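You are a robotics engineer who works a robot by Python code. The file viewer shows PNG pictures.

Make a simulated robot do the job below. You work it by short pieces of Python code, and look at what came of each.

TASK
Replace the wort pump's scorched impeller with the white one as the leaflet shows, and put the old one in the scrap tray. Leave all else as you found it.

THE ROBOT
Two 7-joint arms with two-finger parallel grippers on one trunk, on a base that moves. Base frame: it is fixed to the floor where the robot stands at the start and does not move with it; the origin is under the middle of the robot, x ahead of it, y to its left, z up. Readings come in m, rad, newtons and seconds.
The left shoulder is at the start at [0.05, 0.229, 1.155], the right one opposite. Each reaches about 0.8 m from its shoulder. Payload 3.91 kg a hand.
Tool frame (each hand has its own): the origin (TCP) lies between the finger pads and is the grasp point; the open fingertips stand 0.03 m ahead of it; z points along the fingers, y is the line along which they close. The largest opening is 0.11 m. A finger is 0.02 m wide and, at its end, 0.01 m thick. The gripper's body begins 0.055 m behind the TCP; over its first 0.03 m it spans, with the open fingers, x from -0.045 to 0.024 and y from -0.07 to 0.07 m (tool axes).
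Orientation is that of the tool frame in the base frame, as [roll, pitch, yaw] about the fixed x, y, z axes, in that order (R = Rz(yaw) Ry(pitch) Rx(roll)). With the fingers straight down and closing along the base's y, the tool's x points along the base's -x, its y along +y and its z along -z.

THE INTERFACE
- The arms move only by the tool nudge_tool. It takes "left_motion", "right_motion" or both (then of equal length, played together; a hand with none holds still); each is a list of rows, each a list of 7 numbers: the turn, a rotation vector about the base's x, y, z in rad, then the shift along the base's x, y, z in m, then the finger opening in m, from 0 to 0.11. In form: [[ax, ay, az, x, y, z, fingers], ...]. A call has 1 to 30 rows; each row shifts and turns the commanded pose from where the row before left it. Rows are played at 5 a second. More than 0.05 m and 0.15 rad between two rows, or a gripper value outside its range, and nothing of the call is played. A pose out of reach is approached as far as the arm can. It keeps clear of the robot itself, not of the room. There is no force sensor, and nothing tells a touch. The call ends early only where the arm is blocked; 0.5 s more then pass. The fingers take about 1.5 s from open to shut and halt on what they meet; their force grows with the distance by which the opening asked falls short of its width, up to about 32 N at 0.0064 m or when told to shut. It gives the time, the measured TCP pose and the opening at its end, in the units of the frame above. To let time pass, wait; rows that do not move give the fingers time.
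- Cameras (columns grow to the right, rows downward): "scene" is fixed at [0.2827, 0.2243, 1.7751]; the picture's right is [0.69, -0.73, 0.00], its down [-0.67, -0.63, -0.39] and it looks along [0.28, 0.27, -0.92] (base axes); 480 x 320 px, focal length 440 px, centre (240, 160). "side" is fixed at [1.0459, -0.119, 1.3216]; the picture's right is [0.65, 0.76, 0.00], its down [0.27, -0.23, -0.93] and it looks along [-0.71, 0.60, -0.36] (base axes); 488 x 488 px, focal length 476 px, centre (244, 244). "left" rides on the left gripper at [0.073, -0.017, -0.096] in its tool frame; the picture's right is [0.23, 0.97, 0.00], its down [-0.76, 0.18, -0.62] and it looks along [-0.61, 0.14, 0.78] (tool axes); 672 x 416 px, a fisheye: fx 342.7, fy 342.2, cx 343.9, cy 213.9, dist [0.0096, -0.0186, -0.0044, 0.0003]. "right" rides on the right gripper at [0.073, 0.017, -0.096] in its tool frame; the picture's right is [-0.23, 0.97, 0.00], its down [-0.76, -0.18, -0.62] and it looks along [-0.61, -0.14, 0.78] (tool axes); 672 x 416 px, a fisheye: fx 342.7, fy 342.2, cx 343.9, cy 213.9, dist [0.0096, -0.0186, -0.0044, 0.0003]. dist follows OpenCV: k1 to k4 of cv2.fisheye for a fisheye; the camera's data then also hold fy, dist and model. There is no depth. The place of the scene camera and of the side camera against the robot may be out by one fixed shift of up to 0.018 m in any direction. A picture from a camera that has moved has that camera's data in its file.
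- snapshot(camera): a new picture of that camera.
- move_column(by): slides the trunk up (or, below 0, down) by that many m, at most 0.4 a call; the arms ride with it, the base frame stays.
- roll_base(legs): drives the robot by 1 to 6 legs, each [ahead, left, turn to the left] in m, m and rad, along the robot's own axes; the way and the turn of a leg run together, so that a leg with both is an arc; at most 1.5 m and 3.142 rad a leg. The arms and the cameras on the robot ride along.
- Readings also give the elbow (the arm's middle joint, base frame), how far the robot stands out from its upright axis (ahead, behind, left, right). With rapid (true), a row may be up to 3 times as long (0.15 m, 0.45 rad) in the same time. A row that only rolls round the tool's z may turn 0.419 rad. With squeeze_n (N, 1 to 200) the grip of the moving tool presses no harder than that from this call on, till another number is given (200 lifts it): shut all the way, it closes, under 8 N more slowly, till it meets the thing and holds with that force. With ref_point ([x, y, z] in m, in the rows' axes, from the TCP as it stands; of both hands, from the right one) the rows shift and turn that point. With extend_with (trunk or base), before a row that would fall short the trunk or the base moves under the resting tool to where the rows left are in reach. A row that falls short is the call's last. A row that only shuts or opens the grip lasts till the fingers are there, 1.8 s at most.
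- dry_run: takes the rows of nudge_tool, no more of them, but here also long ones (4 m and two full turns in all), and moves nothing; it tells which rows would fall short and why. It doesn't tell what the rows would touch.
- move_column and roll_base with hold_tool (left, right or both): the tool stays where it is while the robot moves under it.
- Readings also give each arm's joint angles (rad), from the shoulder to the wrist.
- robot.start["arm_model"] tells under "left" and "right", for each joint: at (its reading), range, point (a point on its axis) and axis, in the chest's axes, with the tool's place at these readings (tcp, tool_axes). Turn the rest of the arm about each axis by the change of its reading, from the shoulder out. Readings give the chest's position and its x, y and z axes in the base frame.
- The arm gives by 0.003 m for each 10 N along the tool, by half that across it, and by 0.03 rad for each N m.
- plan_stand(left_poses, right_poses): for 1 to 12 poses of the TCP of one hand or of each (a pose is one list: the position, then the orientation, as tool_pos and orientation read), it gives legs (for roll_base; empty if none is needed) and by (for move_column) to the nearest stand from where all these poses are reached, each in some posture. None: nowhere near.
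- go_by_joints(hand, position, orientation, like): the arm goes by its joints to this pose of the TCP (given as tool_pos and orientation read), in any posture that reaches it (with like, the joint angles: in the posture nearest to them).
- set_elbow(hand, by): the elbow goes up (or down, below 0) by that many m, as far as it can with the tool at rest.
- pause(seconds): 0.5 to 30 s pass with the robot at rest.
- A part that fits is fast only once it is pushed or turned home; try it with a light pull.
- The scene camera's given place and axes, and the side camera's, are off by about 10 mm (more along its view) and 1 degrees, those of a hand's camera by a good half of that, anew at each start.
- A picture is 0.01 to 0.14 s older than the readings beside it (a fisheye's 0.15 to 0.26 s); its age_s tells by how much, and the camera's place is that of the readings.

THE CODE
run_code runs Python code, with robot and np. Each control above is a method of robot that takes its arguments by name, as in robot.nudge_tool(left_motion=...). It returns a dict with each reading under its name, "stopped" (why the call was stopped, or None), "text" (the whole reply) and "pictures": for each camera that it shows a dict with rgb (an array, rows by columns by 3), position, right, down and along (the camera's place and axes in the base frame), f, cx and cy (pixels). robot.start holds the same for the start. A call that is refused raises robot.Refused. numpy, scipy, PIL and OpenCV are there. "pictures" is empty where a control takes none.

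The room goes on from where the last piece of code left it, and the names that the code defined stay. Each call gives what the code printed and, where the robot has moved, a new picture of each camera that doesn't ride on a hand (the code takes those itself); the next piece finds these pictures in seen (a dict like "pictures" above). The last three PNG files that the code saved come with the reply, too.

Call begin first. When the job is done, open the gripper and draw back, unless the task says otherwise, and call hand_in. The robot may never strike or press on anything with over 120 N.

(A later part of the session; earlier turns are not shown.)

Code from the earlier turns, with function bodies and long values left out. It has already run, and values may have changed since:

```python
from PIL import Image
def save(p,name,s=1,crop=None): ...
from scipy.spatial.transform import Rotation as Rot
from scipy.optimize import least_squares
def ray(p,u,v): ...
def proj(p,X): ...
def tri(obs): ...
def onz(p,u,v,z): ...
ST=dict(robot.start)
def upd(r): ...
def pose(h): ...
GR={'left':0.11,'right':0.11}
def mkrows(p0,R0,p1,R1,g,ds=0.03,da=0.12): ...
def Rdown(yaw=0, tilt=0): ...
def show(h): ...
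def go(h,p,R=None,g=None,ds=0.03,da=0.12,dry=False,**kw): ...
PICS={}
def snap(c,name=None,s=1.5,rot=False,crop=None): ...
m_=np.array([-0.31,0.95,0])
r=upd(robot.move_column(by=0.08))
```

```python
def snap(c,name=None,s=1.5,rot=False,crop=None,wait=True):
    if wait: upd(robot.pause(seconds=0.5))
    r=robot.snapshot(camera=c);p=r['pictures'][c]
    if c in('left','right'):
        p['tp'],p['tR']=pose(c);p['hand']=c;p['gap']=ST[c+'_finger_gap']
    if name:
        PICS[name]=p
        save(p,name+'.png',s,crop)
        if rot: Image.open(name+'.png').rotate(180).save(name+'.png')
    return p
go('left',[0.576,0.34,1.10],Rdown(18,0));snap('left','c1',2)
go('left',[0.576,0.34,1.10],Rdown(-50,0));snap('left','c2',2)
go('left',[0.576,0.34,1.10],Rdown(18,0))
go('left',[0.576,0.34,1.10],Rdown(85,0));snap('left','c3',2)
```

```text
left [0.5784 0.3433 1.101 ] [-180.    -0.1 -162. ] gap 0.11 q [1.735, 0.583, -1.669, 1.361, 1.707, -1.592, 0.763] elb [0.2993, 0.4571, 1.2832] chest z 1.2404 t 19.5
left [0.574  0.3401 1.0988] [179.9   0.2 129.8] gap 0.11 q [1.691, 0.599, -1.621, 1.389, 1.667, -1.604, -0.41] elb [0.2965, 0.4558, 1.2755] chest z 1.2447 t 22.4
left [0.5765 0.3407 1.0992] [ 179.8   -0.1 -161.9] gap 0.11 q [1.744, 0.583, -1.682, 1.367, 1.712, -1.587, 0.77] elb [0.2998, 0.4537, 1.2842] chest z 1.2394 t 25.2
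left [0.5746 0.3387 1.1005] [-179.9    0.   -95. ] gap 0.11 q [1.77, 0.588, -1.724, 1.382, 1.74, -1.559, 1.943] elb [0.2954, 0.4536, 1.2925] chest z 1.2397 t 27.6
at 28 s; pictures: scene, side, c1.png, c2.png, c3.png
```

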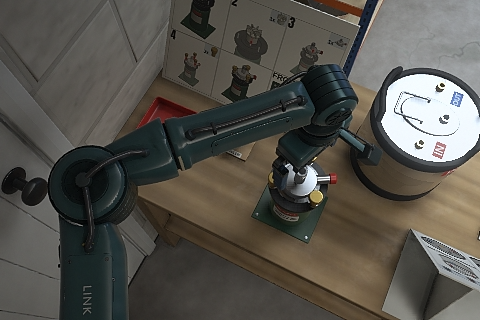

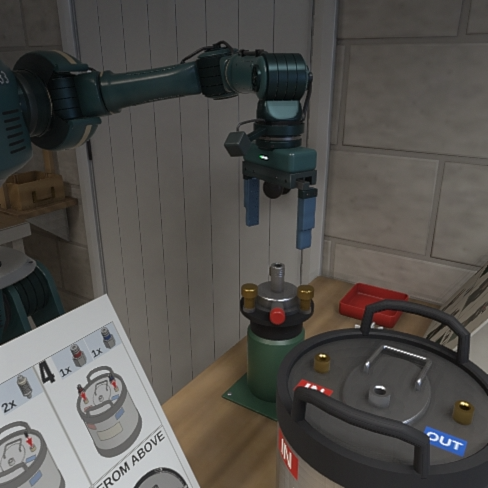

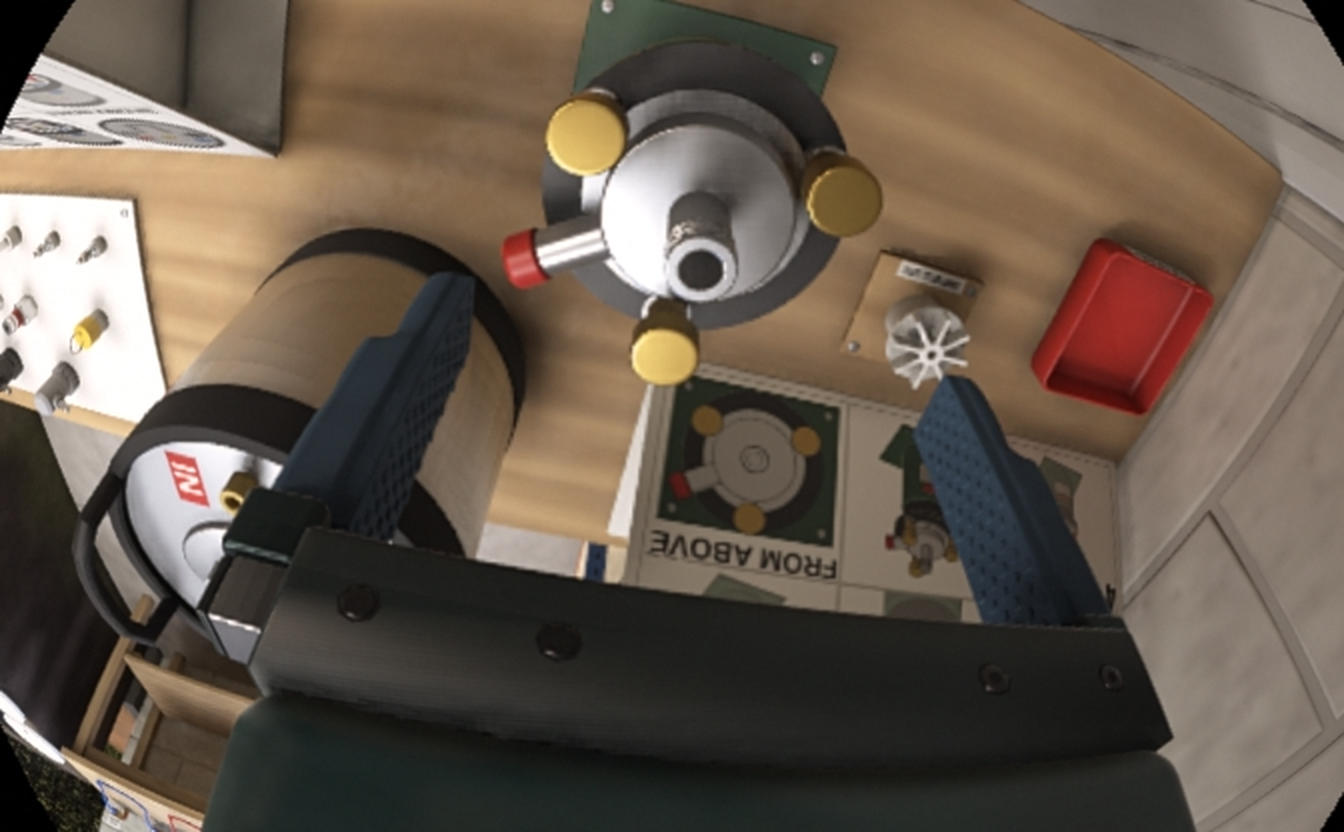

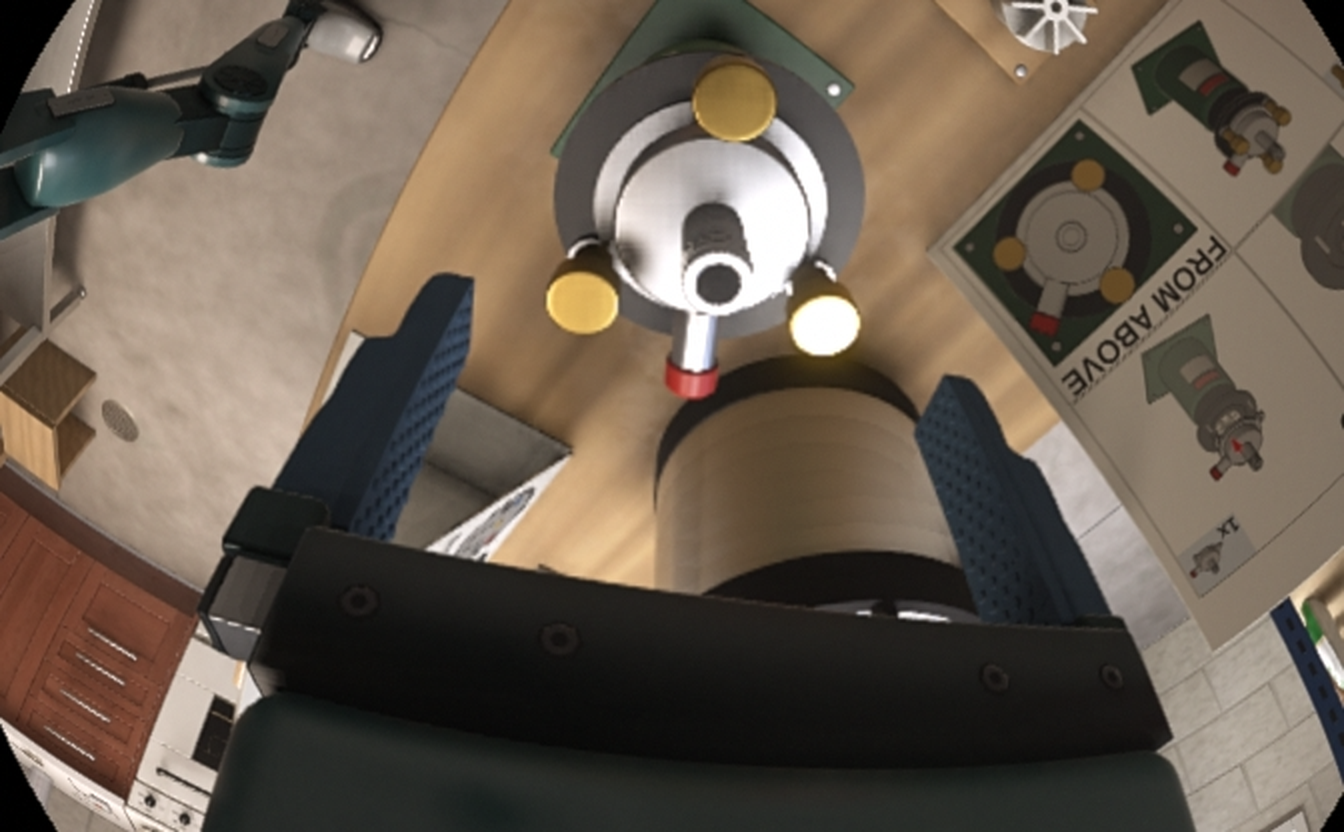

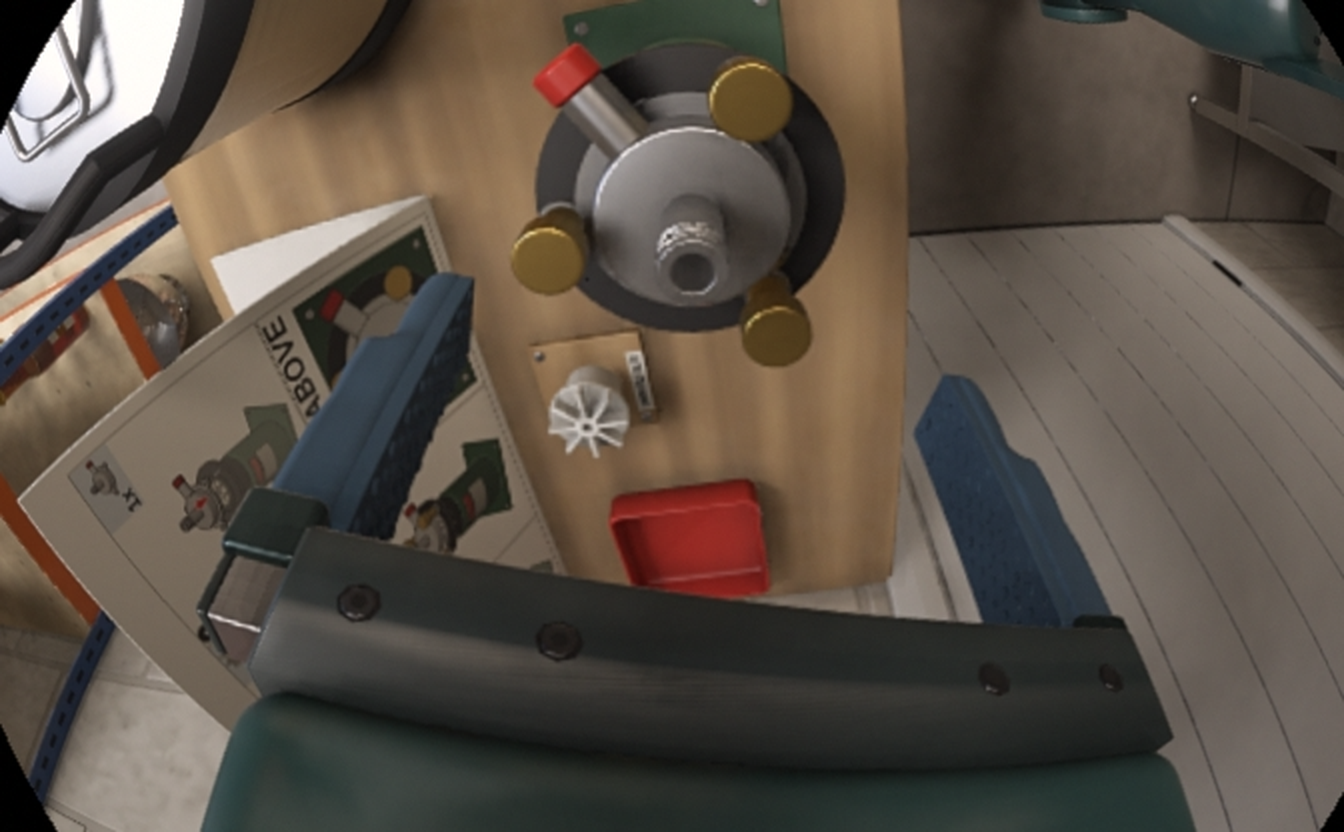

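```python
CMD={h:pose(h) for h in('left','right')}
LOG=[]
def err(h):
    p,R=pose(h);return (p-CMD[h][0])*1000,np.degrees((R*CMD[h][1].inv()).as_rotvec())
def go(h,p=None,R=None,g=None,ds=0.03,da=0.12,dry=False,quiet=False,**kw):
    p0,R0=CMD[h]
    if p is None:p=p0
    if R is None:R=R0
    if g is None:g=GR[h]
    p=np.array(p,float)
    if dry:
        rows=mkrows(p0,R0,p,R,g,0.05,0.15)
        r=robot.dry_run(**{h+'_motion':rows[:30]});print(r['text']);return r
    rows=mkrows(p0,R0,p,R,g,ds,da)
    GR[h]=g
    CMD[h]=(p,R)
    for i in range(0,len(rows),30):
        r=upd(robot.nudge_tool(**{h+'_motion':rows[i:i+30]},**kw))
        if r['stopped']:
            print('STOPPED',r['stopped'],r['text']);CMD[h]=pose(h);raise RuntimeError('stopped')
    e=err(h);LOG.append((h,p,R,pose(h),ST['time']))
    if not quiet:
        print(h,pose(h)[0],'err mm',np.round(e[0],1),'deg',np.round(e[1],2),'gap',ST[h+'_finger_gap'],'q7 %.2f q6 %.2f'%(ST[h+'_joint angles'][6],ST[h+'_joint angles'][5]),'elbm %.3f'%(m_@np.array(ST[h+'_elbow'])),'cz',ST['chest position'][2],'t',ST['time'])
    return r
go('left',[0.56,0.34,1.10],Rdown(18,0))
go('left',[0.545,0.33,1.075],Rdown(18,35));snap('left','c4',2)
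go('left',[0.56,0.36,1.10],Rdown(18,0))
go('left',[0.56,0.38,1.07],Rdown(-30,20));snap('left','c5',2)
go('left',[0.56,0.38,1.17],Rdown(18,-10));snap('left','c6',2)
```

```text
left [0.5627 0.3388 1.0987] err mm [ 2.7 -1.2 -1.3] deg [-0.09 -0.03 -0.09] gap 0.11 q7 0.80 q6 -1.58 elbm 0.347 cz 1.2429 t 30.5
left [0.5454 0.3298 1.0747] err mm [ 0.4 -0.2 -0.3] deg [-0.23 -0.14  0.18] gap 0.11 q7 1.29 q6 -1.23 elbm 0.407 cz 1.242 t 32.1
left [0.5634 0.3597 1.1013] err mm [ 3.4 -0.3  1.3] deg [-0.18  0.06  0.02] gap 0.11 q7 0.74 q6 -1.58 elbm 0.359 cz 1.2426 t 34.2
left [0.5627 0.3799 1.0686] err mm [ 2.7 -0.1 -1.4] deg [0.14 0.19 0.07] gap 0.11 q7 -0.14 q6 -1.22 elbm 0.414 cz 1.2437 t 36.1
left [0.5612 0.3791 1.1698] err mm [ 1.2 -0.9 -0.2] deg [-0.09  0.18  0.32] gap 0.11 q7 0.59 q6 -1.85 elbm 0.330 cz 1.2382 t 38.9
at 39 s; pictures: scene, side, c4.png, c5.png, c6.png
```

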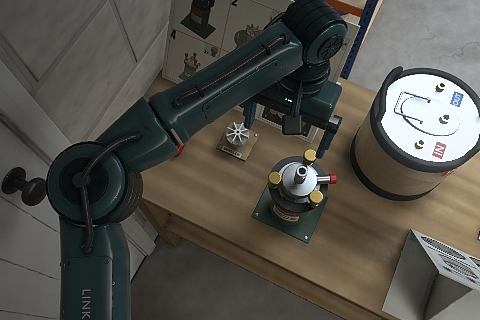

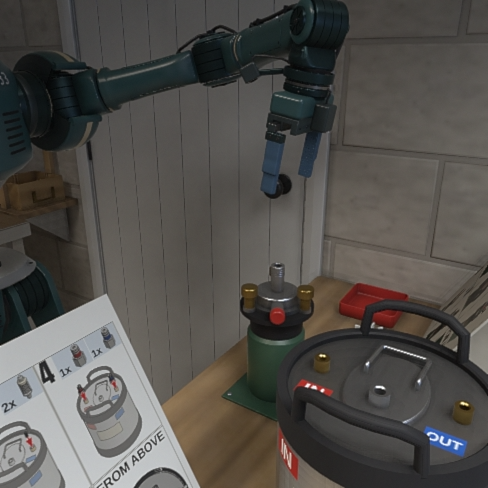

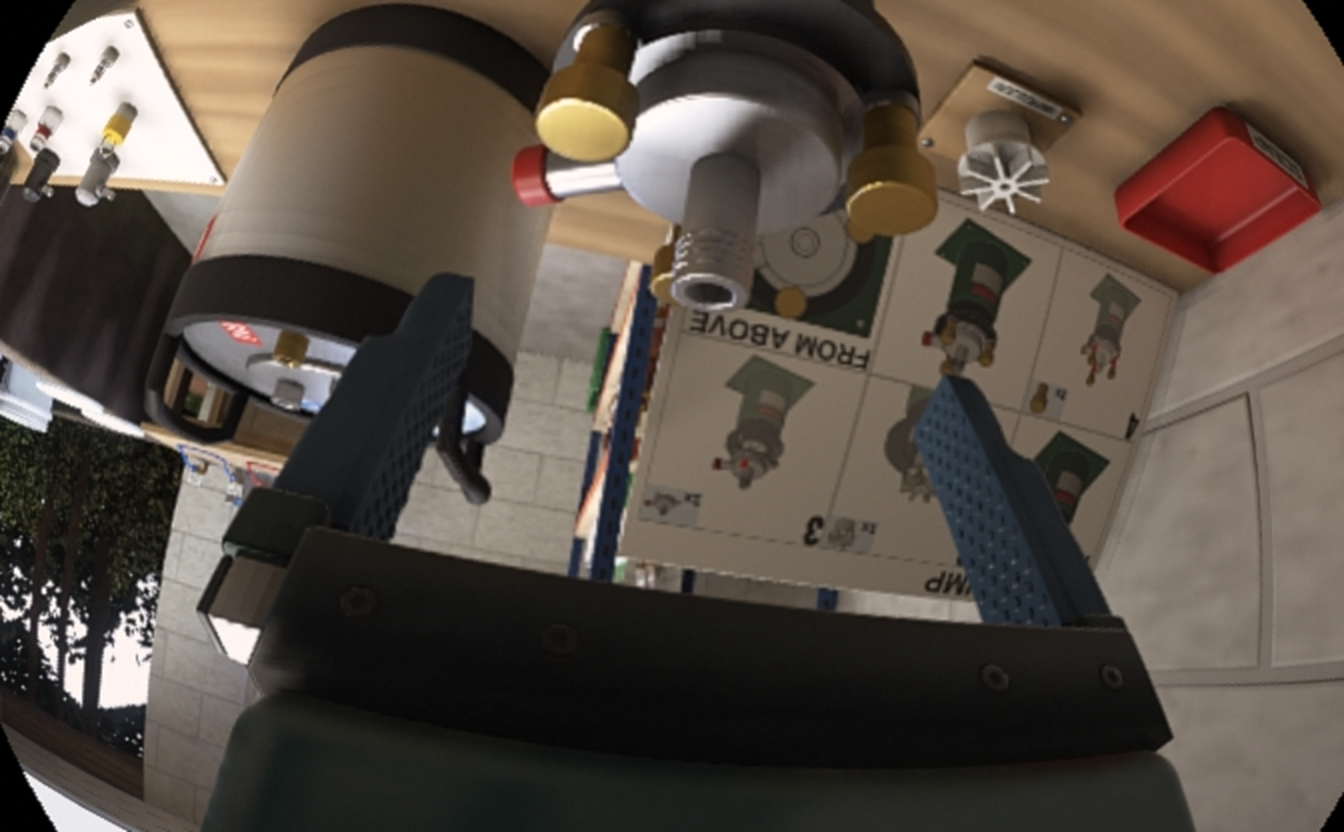

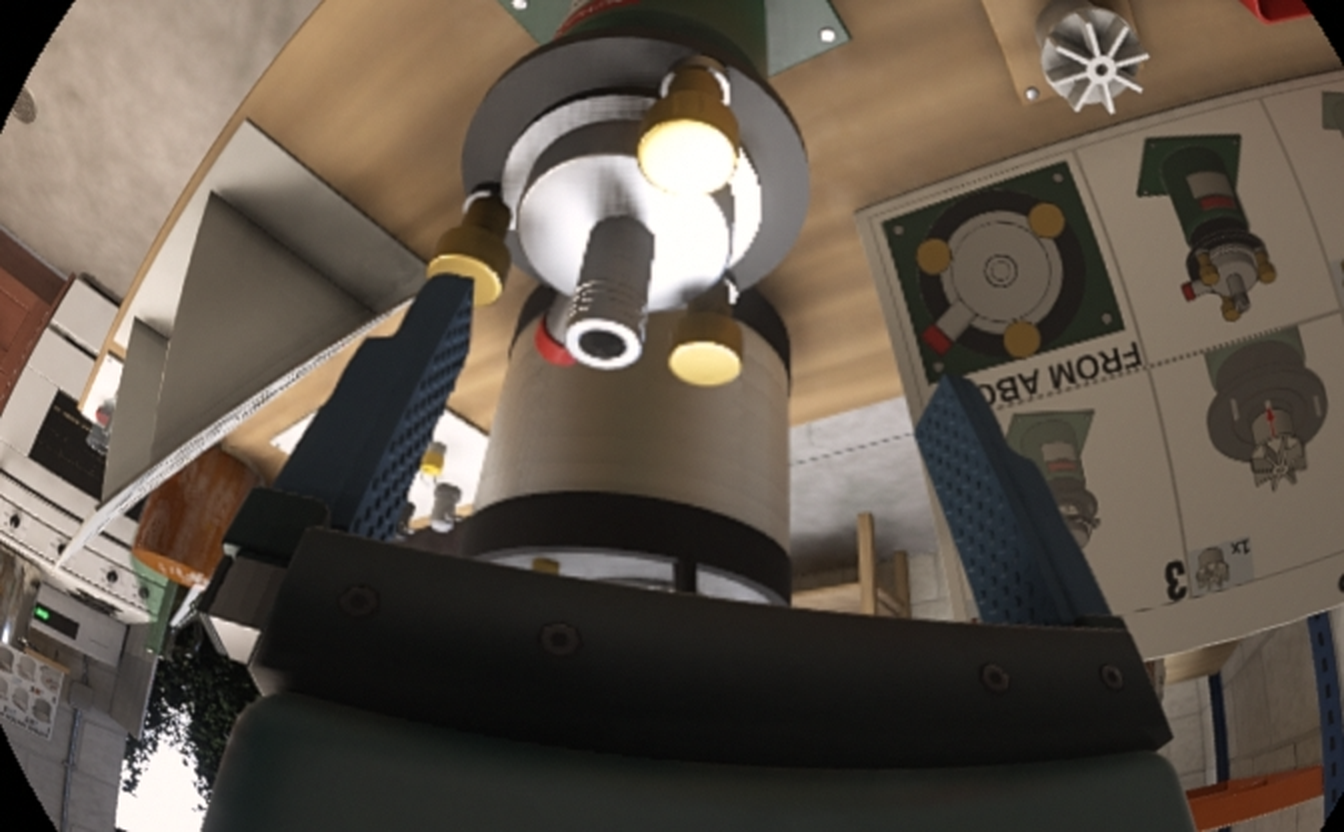

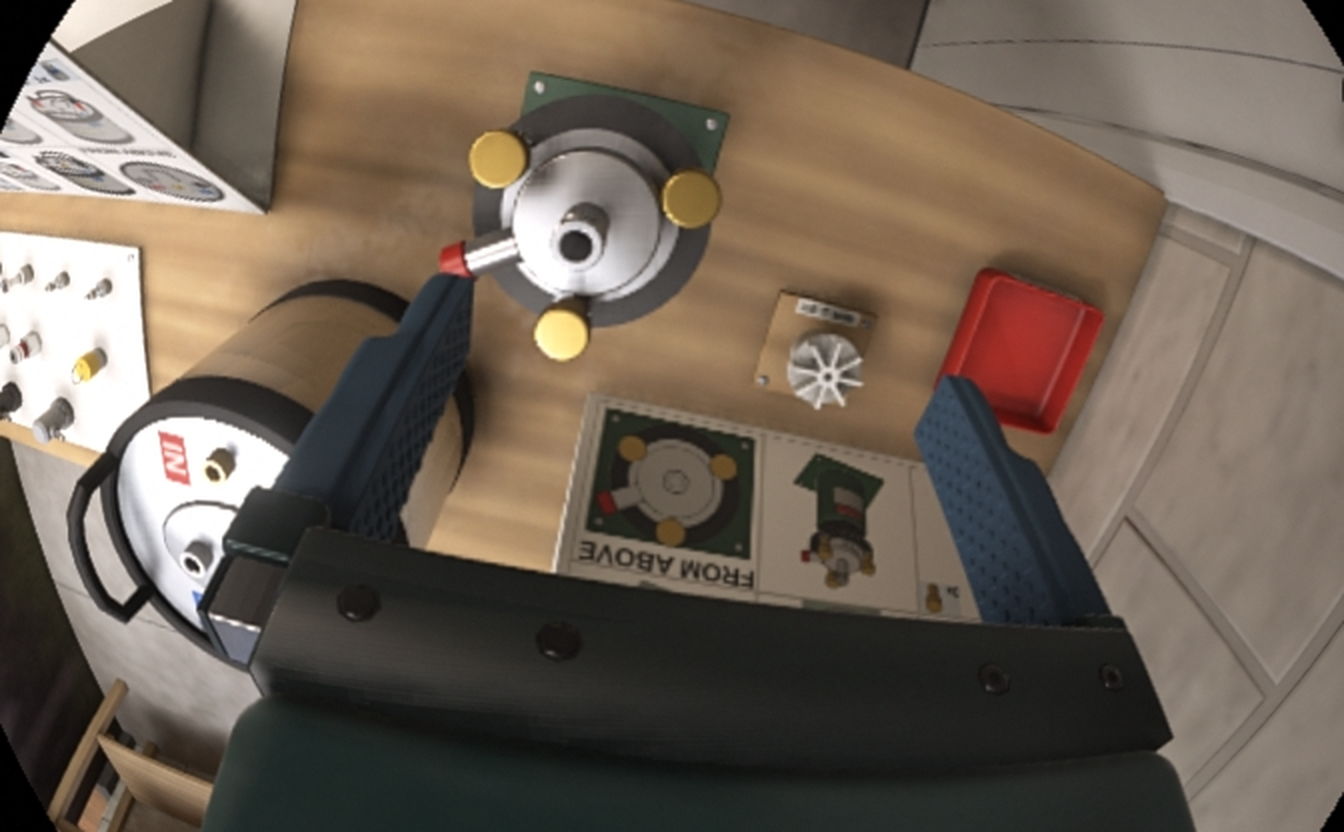

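```python
OBS={
'c1':dict(inlet=(701,269),B=(586,136),A=(844,201),C=(665,356),imp=(931,355),sFR=(607,6),sFL=(817,58),isc=(853,347),N1=(707,420),N2=(805,440),N3=(749,519),NC=(755,459)),
'c2':dict(inlet=(718,284),A=(734,103),B=(583,302),C=(825,325),imp=(1056,8),sBL=(834,90),isc=(1021,71),N1=(1009,253),N2=(1089,175),N3=(1117,285),NC=(1071,236)),
'c3':dict(inlet=(691,272),B=(751,101),C=(548,261),A=(777,336),imp=(587,427),isc=(539,356),N1=(398,282)),
'c4':dict(inlet=(709,293),B=(582,130),A=(891,208),imp=(1004,187),isc=(927,142),N3=(791,301),NC=(804,242)),
'c5':dict(inlet=(604,343),A=(688,158),C=(705,363),imp=(1101,69),isc=(1032,94),sBL=(827,35),sFL=(519,4),N1=(933,256),N2=(1046,220),N3=(1022,339),NC=(1000,270)),
'c6':dict(inlet=(577,243),B=(497,159),A=(691,199),C=(561,334),imp=(828,376),isc=(763,380),sFR=(539,87),sFL=(711,124),N1=(632,448),N2=(722,466),N3=(671,531),NC=(676,482))}
for k in OBS:
    p=PICS[k];M=np.stack([p['right'],p['down'],p['along']],1)
    print(k,p['tR'].inv().apply(p['position']-p['tp']),(p['tR'].inv()*Rot.from_matrix(M)).as_rotvec())
HE0={}
HE0['left']=(np.mean([PICS[k]['tR'].inv().apply(PICS[k]['position']-PICS[k]['tp']) for k in OBS],0),
  Rot.from_rotvec(np.mean([(PICS[k]['tR'].inv()*Rot.from_matrix(np.stack([PICS[k]['right'],PICS[k]['down'],PICS[k]['along']],1))).as_rotvec() for k in OBS],0)))
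def mkcam(p,tp,tR,he):
    q=dict(p);M=(tR*he[1]).as_matrix()
    q['position']=tp+tR.apply(he[0]);q['right'],q['down'],q['along']=M[:,0],M[:,1],M[:,2];return q
def px(uv,s=2): return np.array(uv,float)/s-0.5
names=sorted({n for o in OBS.values() for n in o});views=list(OBS)
X0=np.array([tri([(PICS[k],*px(OBS[k][n])) for k in views if n in OBS[k]])[0] for n in names])
def unpack(x):
    he=(HE0['left'][0]+x[:3],HE0['left'][1]*Rot.from_rotvec(x[3:6]))
    d=x[6:6+6*len(views)].reshape(-1,6);X=x[6+6*len(views):].reshape(-1,3);return he,d,X
def res(x):
    he,d,X=unpack(x);o=[x[:3]/0.004,x[3:6]/0.008]
    for i,k in enumerate(views):
        p=PICS[k];c=mkcam(p,p['tp']+d[i,:3],Rot.from_rotvec(d[i,3:])*p['tR'],he)
        for n,uv in OBS[k].items(): o.append((proj(c,X[names.index(n)])-px(uv))/0.5)
        o+= [d[i,:3]/0.001,d[i,3:]/0.003]
    return np.concatenate(o)
s=least_squares(res,np.r_[np.zeros(6+6*len(views)),X0.ravel()],x_scale=0.001)
he,d,X=unpack(s.x);cov=np.linalg.inv(s.jac.T@s.jac)
print('he',s.x[:6],'sd',np.sqrt(np.diag(cov))[:6],'rms',np.sqrt(np.mean(s.fun**2)));print(d)
PT=dict(zip(names,X))
for n in names:print(n,PT[n])
HE={'left':he}
ctr=(PT['A']+PT['B']+PT['C'])/3;print('ctr',ctr)
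for n in 'ABC':
    v=PT[n]-ctr;print(n,np.linalg.norm(v[:2]),np.degrees(np.arctan2(v[1],v[0])))
```

```text
c1 [ 0.0738 -0.0157 -0.0954] [-0.569  -0.4496  1.2857]
c2 [ 0.0731 -0.0173 -0.0958] [-0.5675 -0.4499  1.2853]
c3 [ 0.0725 -0.0155 -0.0957] [-0.5654 -0.4492  1.2836]
c4 [ 0.0723 -0.0162 -0.0963] [-0.5695 -0.4477  1.285 ]
c5 [ 0.0734 -0.0176 -0.0968] [-0.5677 -0.4479  1.2865]
c6 [ 0.0747 -0.0162 -0.0952] [-0.5659 -0.4488  1.2878]
he [ 0.0031 -0.0048  0.013  -0.0113 -0.0107  0.0236] sd [0.0014 0.0009 0.0022 0.0029 0.0037 0.0036] rms 3.6705031077337695
[[-0.0016  0.0014  0.0032  0.0002  0.0076 -0.0067]
 [-0.0011  0.0016 -0.0006 -0.0014 -0.0025 -0.0045]
 [ 0.0009  0.0018  0.0013  0.0037  0.0063  0.0047]
 [-0.0019  0.0006 -0.0002  0.0038 -0.0058 -0.0079]
 [ 0.0042 -0.0035 -0.0042  0.0061 -0.005   0.0005]
 [-0.0005 -0.002   0.0005 -0.0114  0.001   0.0148]]
A [0.5467 0.3728 0.9987]
B [0.5666 0.2993 0.997 ]
C [0.6203 0.3539 0.997 ]
N1 [0.7258 0.437  0.8639]
N2 [0.7078 0.4969 0.8667]
N3 [0.7447 0.4755 0.9106]
NC [0.7258 0.4699 0.8805]
imp [0.6141 0.5151 0.8796]
inlet [0.5783 0.3426 1.0196]
isc [0.6493 0.4963 0.8395]
sBL [0.6036 0.4056 0.8436]
sFL [0.5121 0.3503 0.9805]
sFR [0.5418 0.2809 0.8904]
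ctr [0.5779 0.342  0.9976]
A 0.04382185375145305 135.31987813017474
B 0.04417868229654624 -104.83201467105093
C 0.04410232875375053 15.64509578297146
at 39 s; pictures: none, as the robot has not moved
```

```python
OBS['c5']['sFR']=OBS['c5'].pop('sFL')
X0=np.array([tri([(PICS[k],*px(OBS[k][n])) for k in views if n in OBS[k]])[0] for n in names])
s=least_squares(res,np.r_[np.zeros(6+6*len(views)),X0.ravel()],x_scale=0.001)
he,d,X=unpack(s.x);cov=np.linalg.inv(s.jac.T@s.jac)
print('he',s.x[:6],'sd',np.sqrt(np.diag(cov))[:6],'rms',np.sqrt(np.mean(s.fun**2)));print(d)
PT=dict(zip(names,X))
for n in names:print(n,PT[n])
HE={'left':he}
ctr=(PT['A']+PT['B']+PT['C'])/3;print('ctr',ctr)
for n in 'ABC':
    v=PT[n]-ctr;print(n,np.linalg.norm(v[:2]),np.degrees(np.arctan2(v[1],v[0])))
for i,k in enumerate(views):
    p=PICS[k];c=mkcam(p,p['tp']+d[i,:3],Rot.from_rotvec(d[i,3:])*p['tR'],he);p['cal']=c
    print(k,{n:np.round(proj(c,PT[n])-px(uv),1).tolist() for n,uv in OBS[k].items()})
tc=mkcam(PICS['c1'],np.zeros(3),Rot.identity(),he)
for uv in [(946,376),(915,432),(474,279),(470,345)]:print(onz(tc,*px(uv),0.03))
```

```text
he [ 0.0061 -0.009  -0.0019 -0.0044  0.0027  0.008 ] sd [0.0014 0.0009 0.0024 0.0029 0.0037 0.0036] rms 0.4985233257427209
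[[-0.0002  0.0005 -0.0003  0.0002  0.0002 -0.    ]
 [ 0.0003  0.0007 -0.0001 -0.0013 -0.0007 -0.002 ]
 [ 0.0002  0.      0.      0.0002 -0.0004  0.0006]
 [ 0.0001 -0.     -0.0004 -0.0004 -0.0007  0.001 ]
 [-0.0007 -0.0007  0.0008  0.0006 -0.0005  0.0007]
 [ 0.0003 -0.0004 -0.      0.0003  0.0018 -0.0006]]
A [0.5453 0.3722 0.9982]
B [0.5684 0.2944 0.9982]
C [0.6242 0.3535 0.9984]
N1 [0.7402 0.4477 0.846 ]
N2 [0.7224 0.5155 0.8442]
N3 [0.7603 0.4904 0.8973]
NC [0.7406 0.4843 0.863 ]
imp [0.6182 0.5349 0.8573]
inlet [0.5793 0.3402 1.0231]
isc [0.6574 0.5139 0.813 ]
sBL [0.6102 0.4097 0.8098]
sFL [0.5161 0.381  0.8144]
sFR [0.55   0.2692 0.8113]
ctr [0.5793 0.34   0.9983]
A 0.04683181218619923 136.5560885871655
B 0.046925721084262614 -103.38677189958686
C 0.046838343979085297 16.68417222192582
c1 {'inlet': [0.1, -0.1], 'B': [-0.0, 0.3], 'A': [0.1, -0.1], 'C': [-0.1, -0.0], 'imp': [0.1, -0.0], 'sFR': [0.0, -0.1], 'sFL': [-0.1, 0.1], 'isc': [0.1, -0.1], 'N1': [-0.0, 0.1], 'N2': [-0.1, 0.4], 'N3': [0.1, -0.5], 'NC': [-0.2, -0.0]}
c2 {'inlet': [0.2, -0.2], 'A': [0.3, 0.1], 'B': [-0.3, 0.1], 'C': [-0.2, -0.1], 'imp': [-0.0, -0.3], 'sBL': [0.0, -0.0], 'isc': [0.2, 0.1], 'N1': [0.1, 0.2], 'N2': [-0.6, 0.1], 'N3': [0.1, -0.2], 'NC': [0.1, 0.2]}
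c3 {'inlet': [0.5, -0.3], 'B': [-0.3, 0.2], 'C': [-0.3, 0.0], 'A': [0.0, 0.2], 'imp': [0.2, -0.1], 'isc': [-0.1, 0.1], 'N1': [0.0, -0.0]}
c4 {'inlet': [0.3, -0.0], 'B': [-0.0, -0.1], 'A': [-0.3, 0.1], 'imp': [0.1, -0.4], 'isc': [-0.1, 0.1], 'N3': [-0.2, 0.5], 'NC': [0.3, -0.2]}
c5 {'inlet': [-0.2, 0.1], 'A': [-0.1, -0.3], 'C': [0.1, 0.2], 'imp': [0.0, 0.5], 'isc': [-0.2, -0.2], 'sBL': [-0.0, -0.0], 'N1': [0.1, -0.1], 'N2': [-0.0, -0.2], 'N3': [-0.0, -0.2], 'NC': [0.3, 0.3], 'sFR': [-0.0, -0.0]}
c6 {'inlet': [-0.5, 1.0], 'B': [0.2, -0.4], 'A': [-0.1, -0.2], 'C': [0.4, -0.5], 'imp': [-0.1, 0.2], 'isc': [0.0, 0.0], 'sFR': [-0.0, 0.1], 'sFL': [0.1, -0.2], 'N1': [0.1, -0.3], 'N2': [0.4, 0.2], 'N3': [-0.3, 0.4], 'NC': [-0.2, -0.5]}
[0.0087 0.0544 0.03  ]
[-0.0089  0.0539  0.03  ]
[ 0.0094 -0.0549  0.03  ]
[-0.0075 -0.0549  0.03  ]
at 39 s; pictures: none, as the robot has not moved
```

```python
from PIL import ImageDraw
def circ(c,r,z=None,n=60):
    a=np.linspace(0,2*np.pi,n);z=c[2] if z is None else z
    return np.stack([c[0]+r*np.cos(a),c[1]+r*np.sin(a),np.full(n,z)],1)
def over(cam,curves,crop,s=5,name=None,gain=1.0,dots=True):
    a=np.clip(255*(cam['rgb'][crop[1]:crop[3],crop[0]:crop[2]]/255.)**(1/gain),0,255).astype(np.uint8)
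    im=Image.fromarray(a);im=im.resize((im.width*s,im.height*s),Image.BICUBIC);dr=ImageDraw.Draw(im)
    cols=['cyan','magenta','lime','red','blue','yellow']
    for i,cv in enumerate(curves):
        uv=(proj(cam,np.atleast_2d(cv))+0.5-np.array(crop[:2]))*s
        for u,v in uv: dr.ellipse([u-1,v-1,u+1,v+1],fill=cols[i%6])
    if name: im.save(name)
    return im
def hcat(ims,name):
    W=sum(i.width for i in ims);H=max(i.height for i in ims);o=Image.new('RGB',(W,H));x=0
    for i in ims:o.paste(i,(x,0));x+=i.width
    o.save(name)
cur=[]
for n in 'ABC':
    cur+=[circ(PT[n],0.012),circ(PT[n],0.012,0.986),circ(PT[n],0.0075,0.968)]
cur+=[circ(ctr,0.032,0.985),circ(ctr,0.009,1.023),circ(ctr,0.058,0.96),circ(ctr,0.04,0.966)]
over(PICS['c4']['cal'],cur,(240,0,490,170),6,'o1.png',1.5)
over(PICS['c5']['cal'],cur,(200,0,420,200),6,'o2.png',1.2)
over(PICS['c3']['cal'],cur,(240,10,440,200),6,'o3.png',1.3)
```

```text
at 39 s; pictures: o1.png, o2.png, o3.png
```

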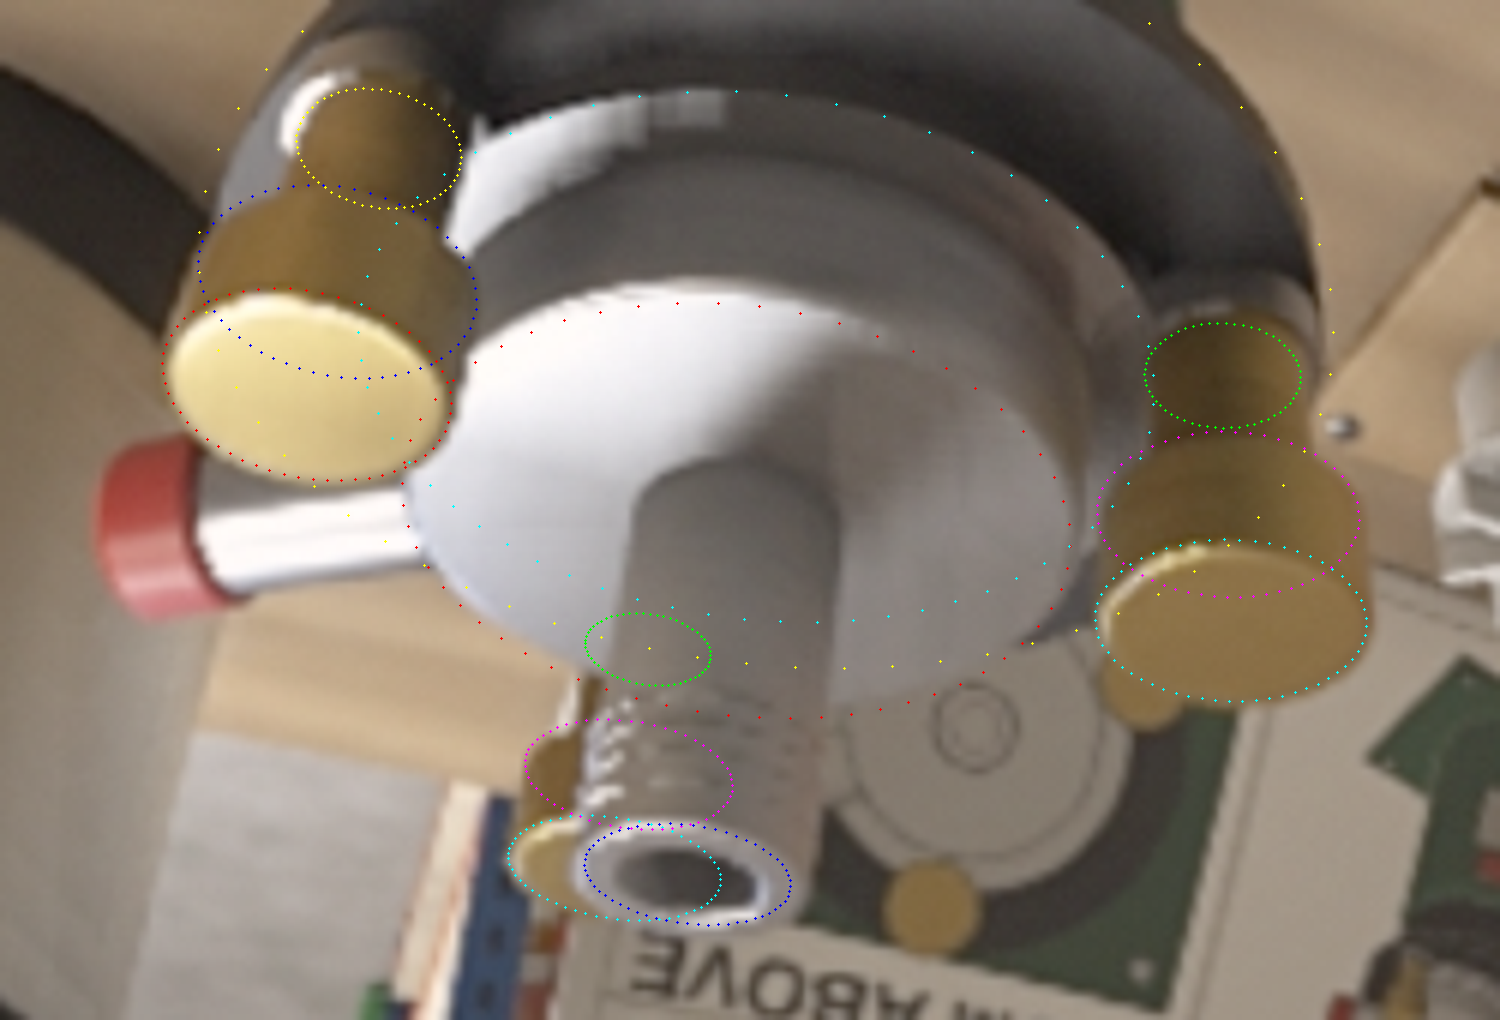

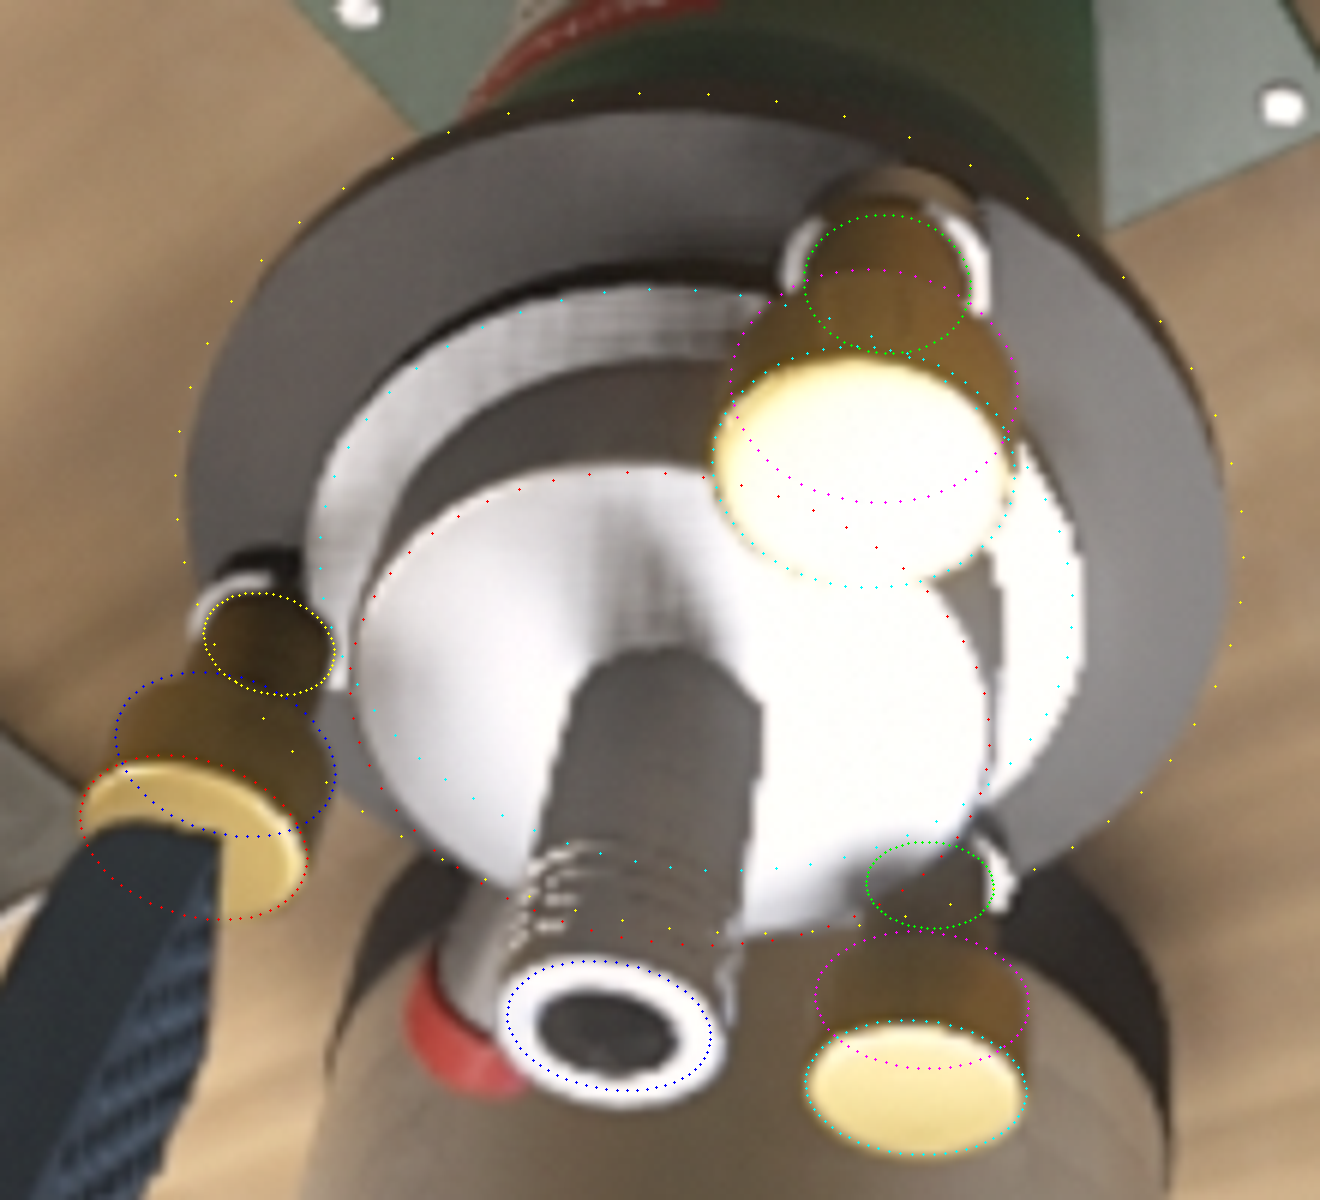

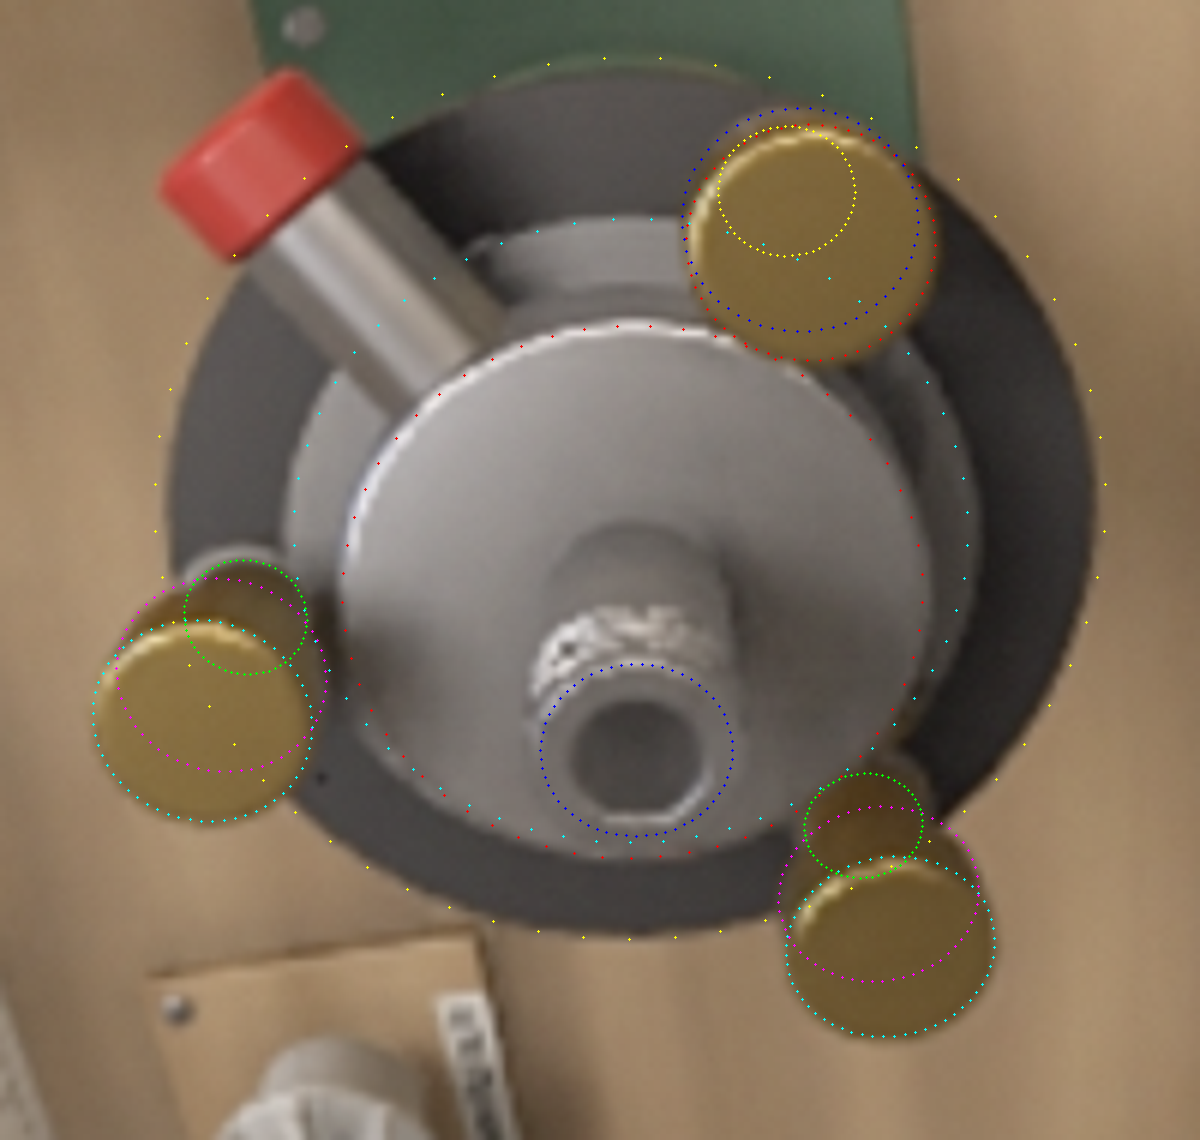

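```python
def meanerr(h,n=8):
    L=[l for l in LOG if l[0]==h][-n:]
    return np.mean([l[3][0]-l[1] for l in L],0),np.mean([(l[3][1]*l[2].inv()).as_rotvec() for l in L],0)
e=meanerr('left');print(e)
CMD['left']=(CMD['left'][0]+e[0],CMD['left'][1]);LOG.clear()
def cal(name,usecmd=True):
    p=PICS[name];h=p['hand']
    return mkcam(p,*( p['cmd'] if usecmd else (p['tp'],p['tR'])),HE[h])
_snap=snap
def snap(c,name=None,*a,**k):
    p=_snap(c,name,*a,**k)
    if c in CMD:p['cmd']=CMD[c]
    return p
YAW=dict(A=-43.4,B=76.6,C=16.7)
go('left',[*PT['A'][:2],1.10],Rdown(YAW['A']),0.045)
go('left',[*PT['A'][:2],1.04])
snap('left','a1',2)
cur=[circ(PT[n],0.012) for n in 'ABC']+[circ(ctr,0.0102,1.023)]
over(cal('a1'),cur,(220,20,480,300),4,'o1.png',1.2)
```

```text
(array([ 0.0021, -0.0005, -0.0004]), array([-0.0015,  0.0009,  0.0018]))
left [0.5446 0.3728 1.0985] err mm [-0.7  0.6 -1.5] deg [0.05 0.11 0.11] gap 0.0454 q7 -0.32 q6 -1.60 elbm 0.376 cz 1.2408 t 41.8
left [0.5442 0.3715 1.0395] err mm [-1.1 -0.7 -0.5] deg [0.05 0.11 0.22] gap 0.0454 q7 -0.31 q6 -1.48 elbm 0.375 cz 1.2489 t 42.9
at 43 s; pictures: scene, side, a1.png, o1.png
```

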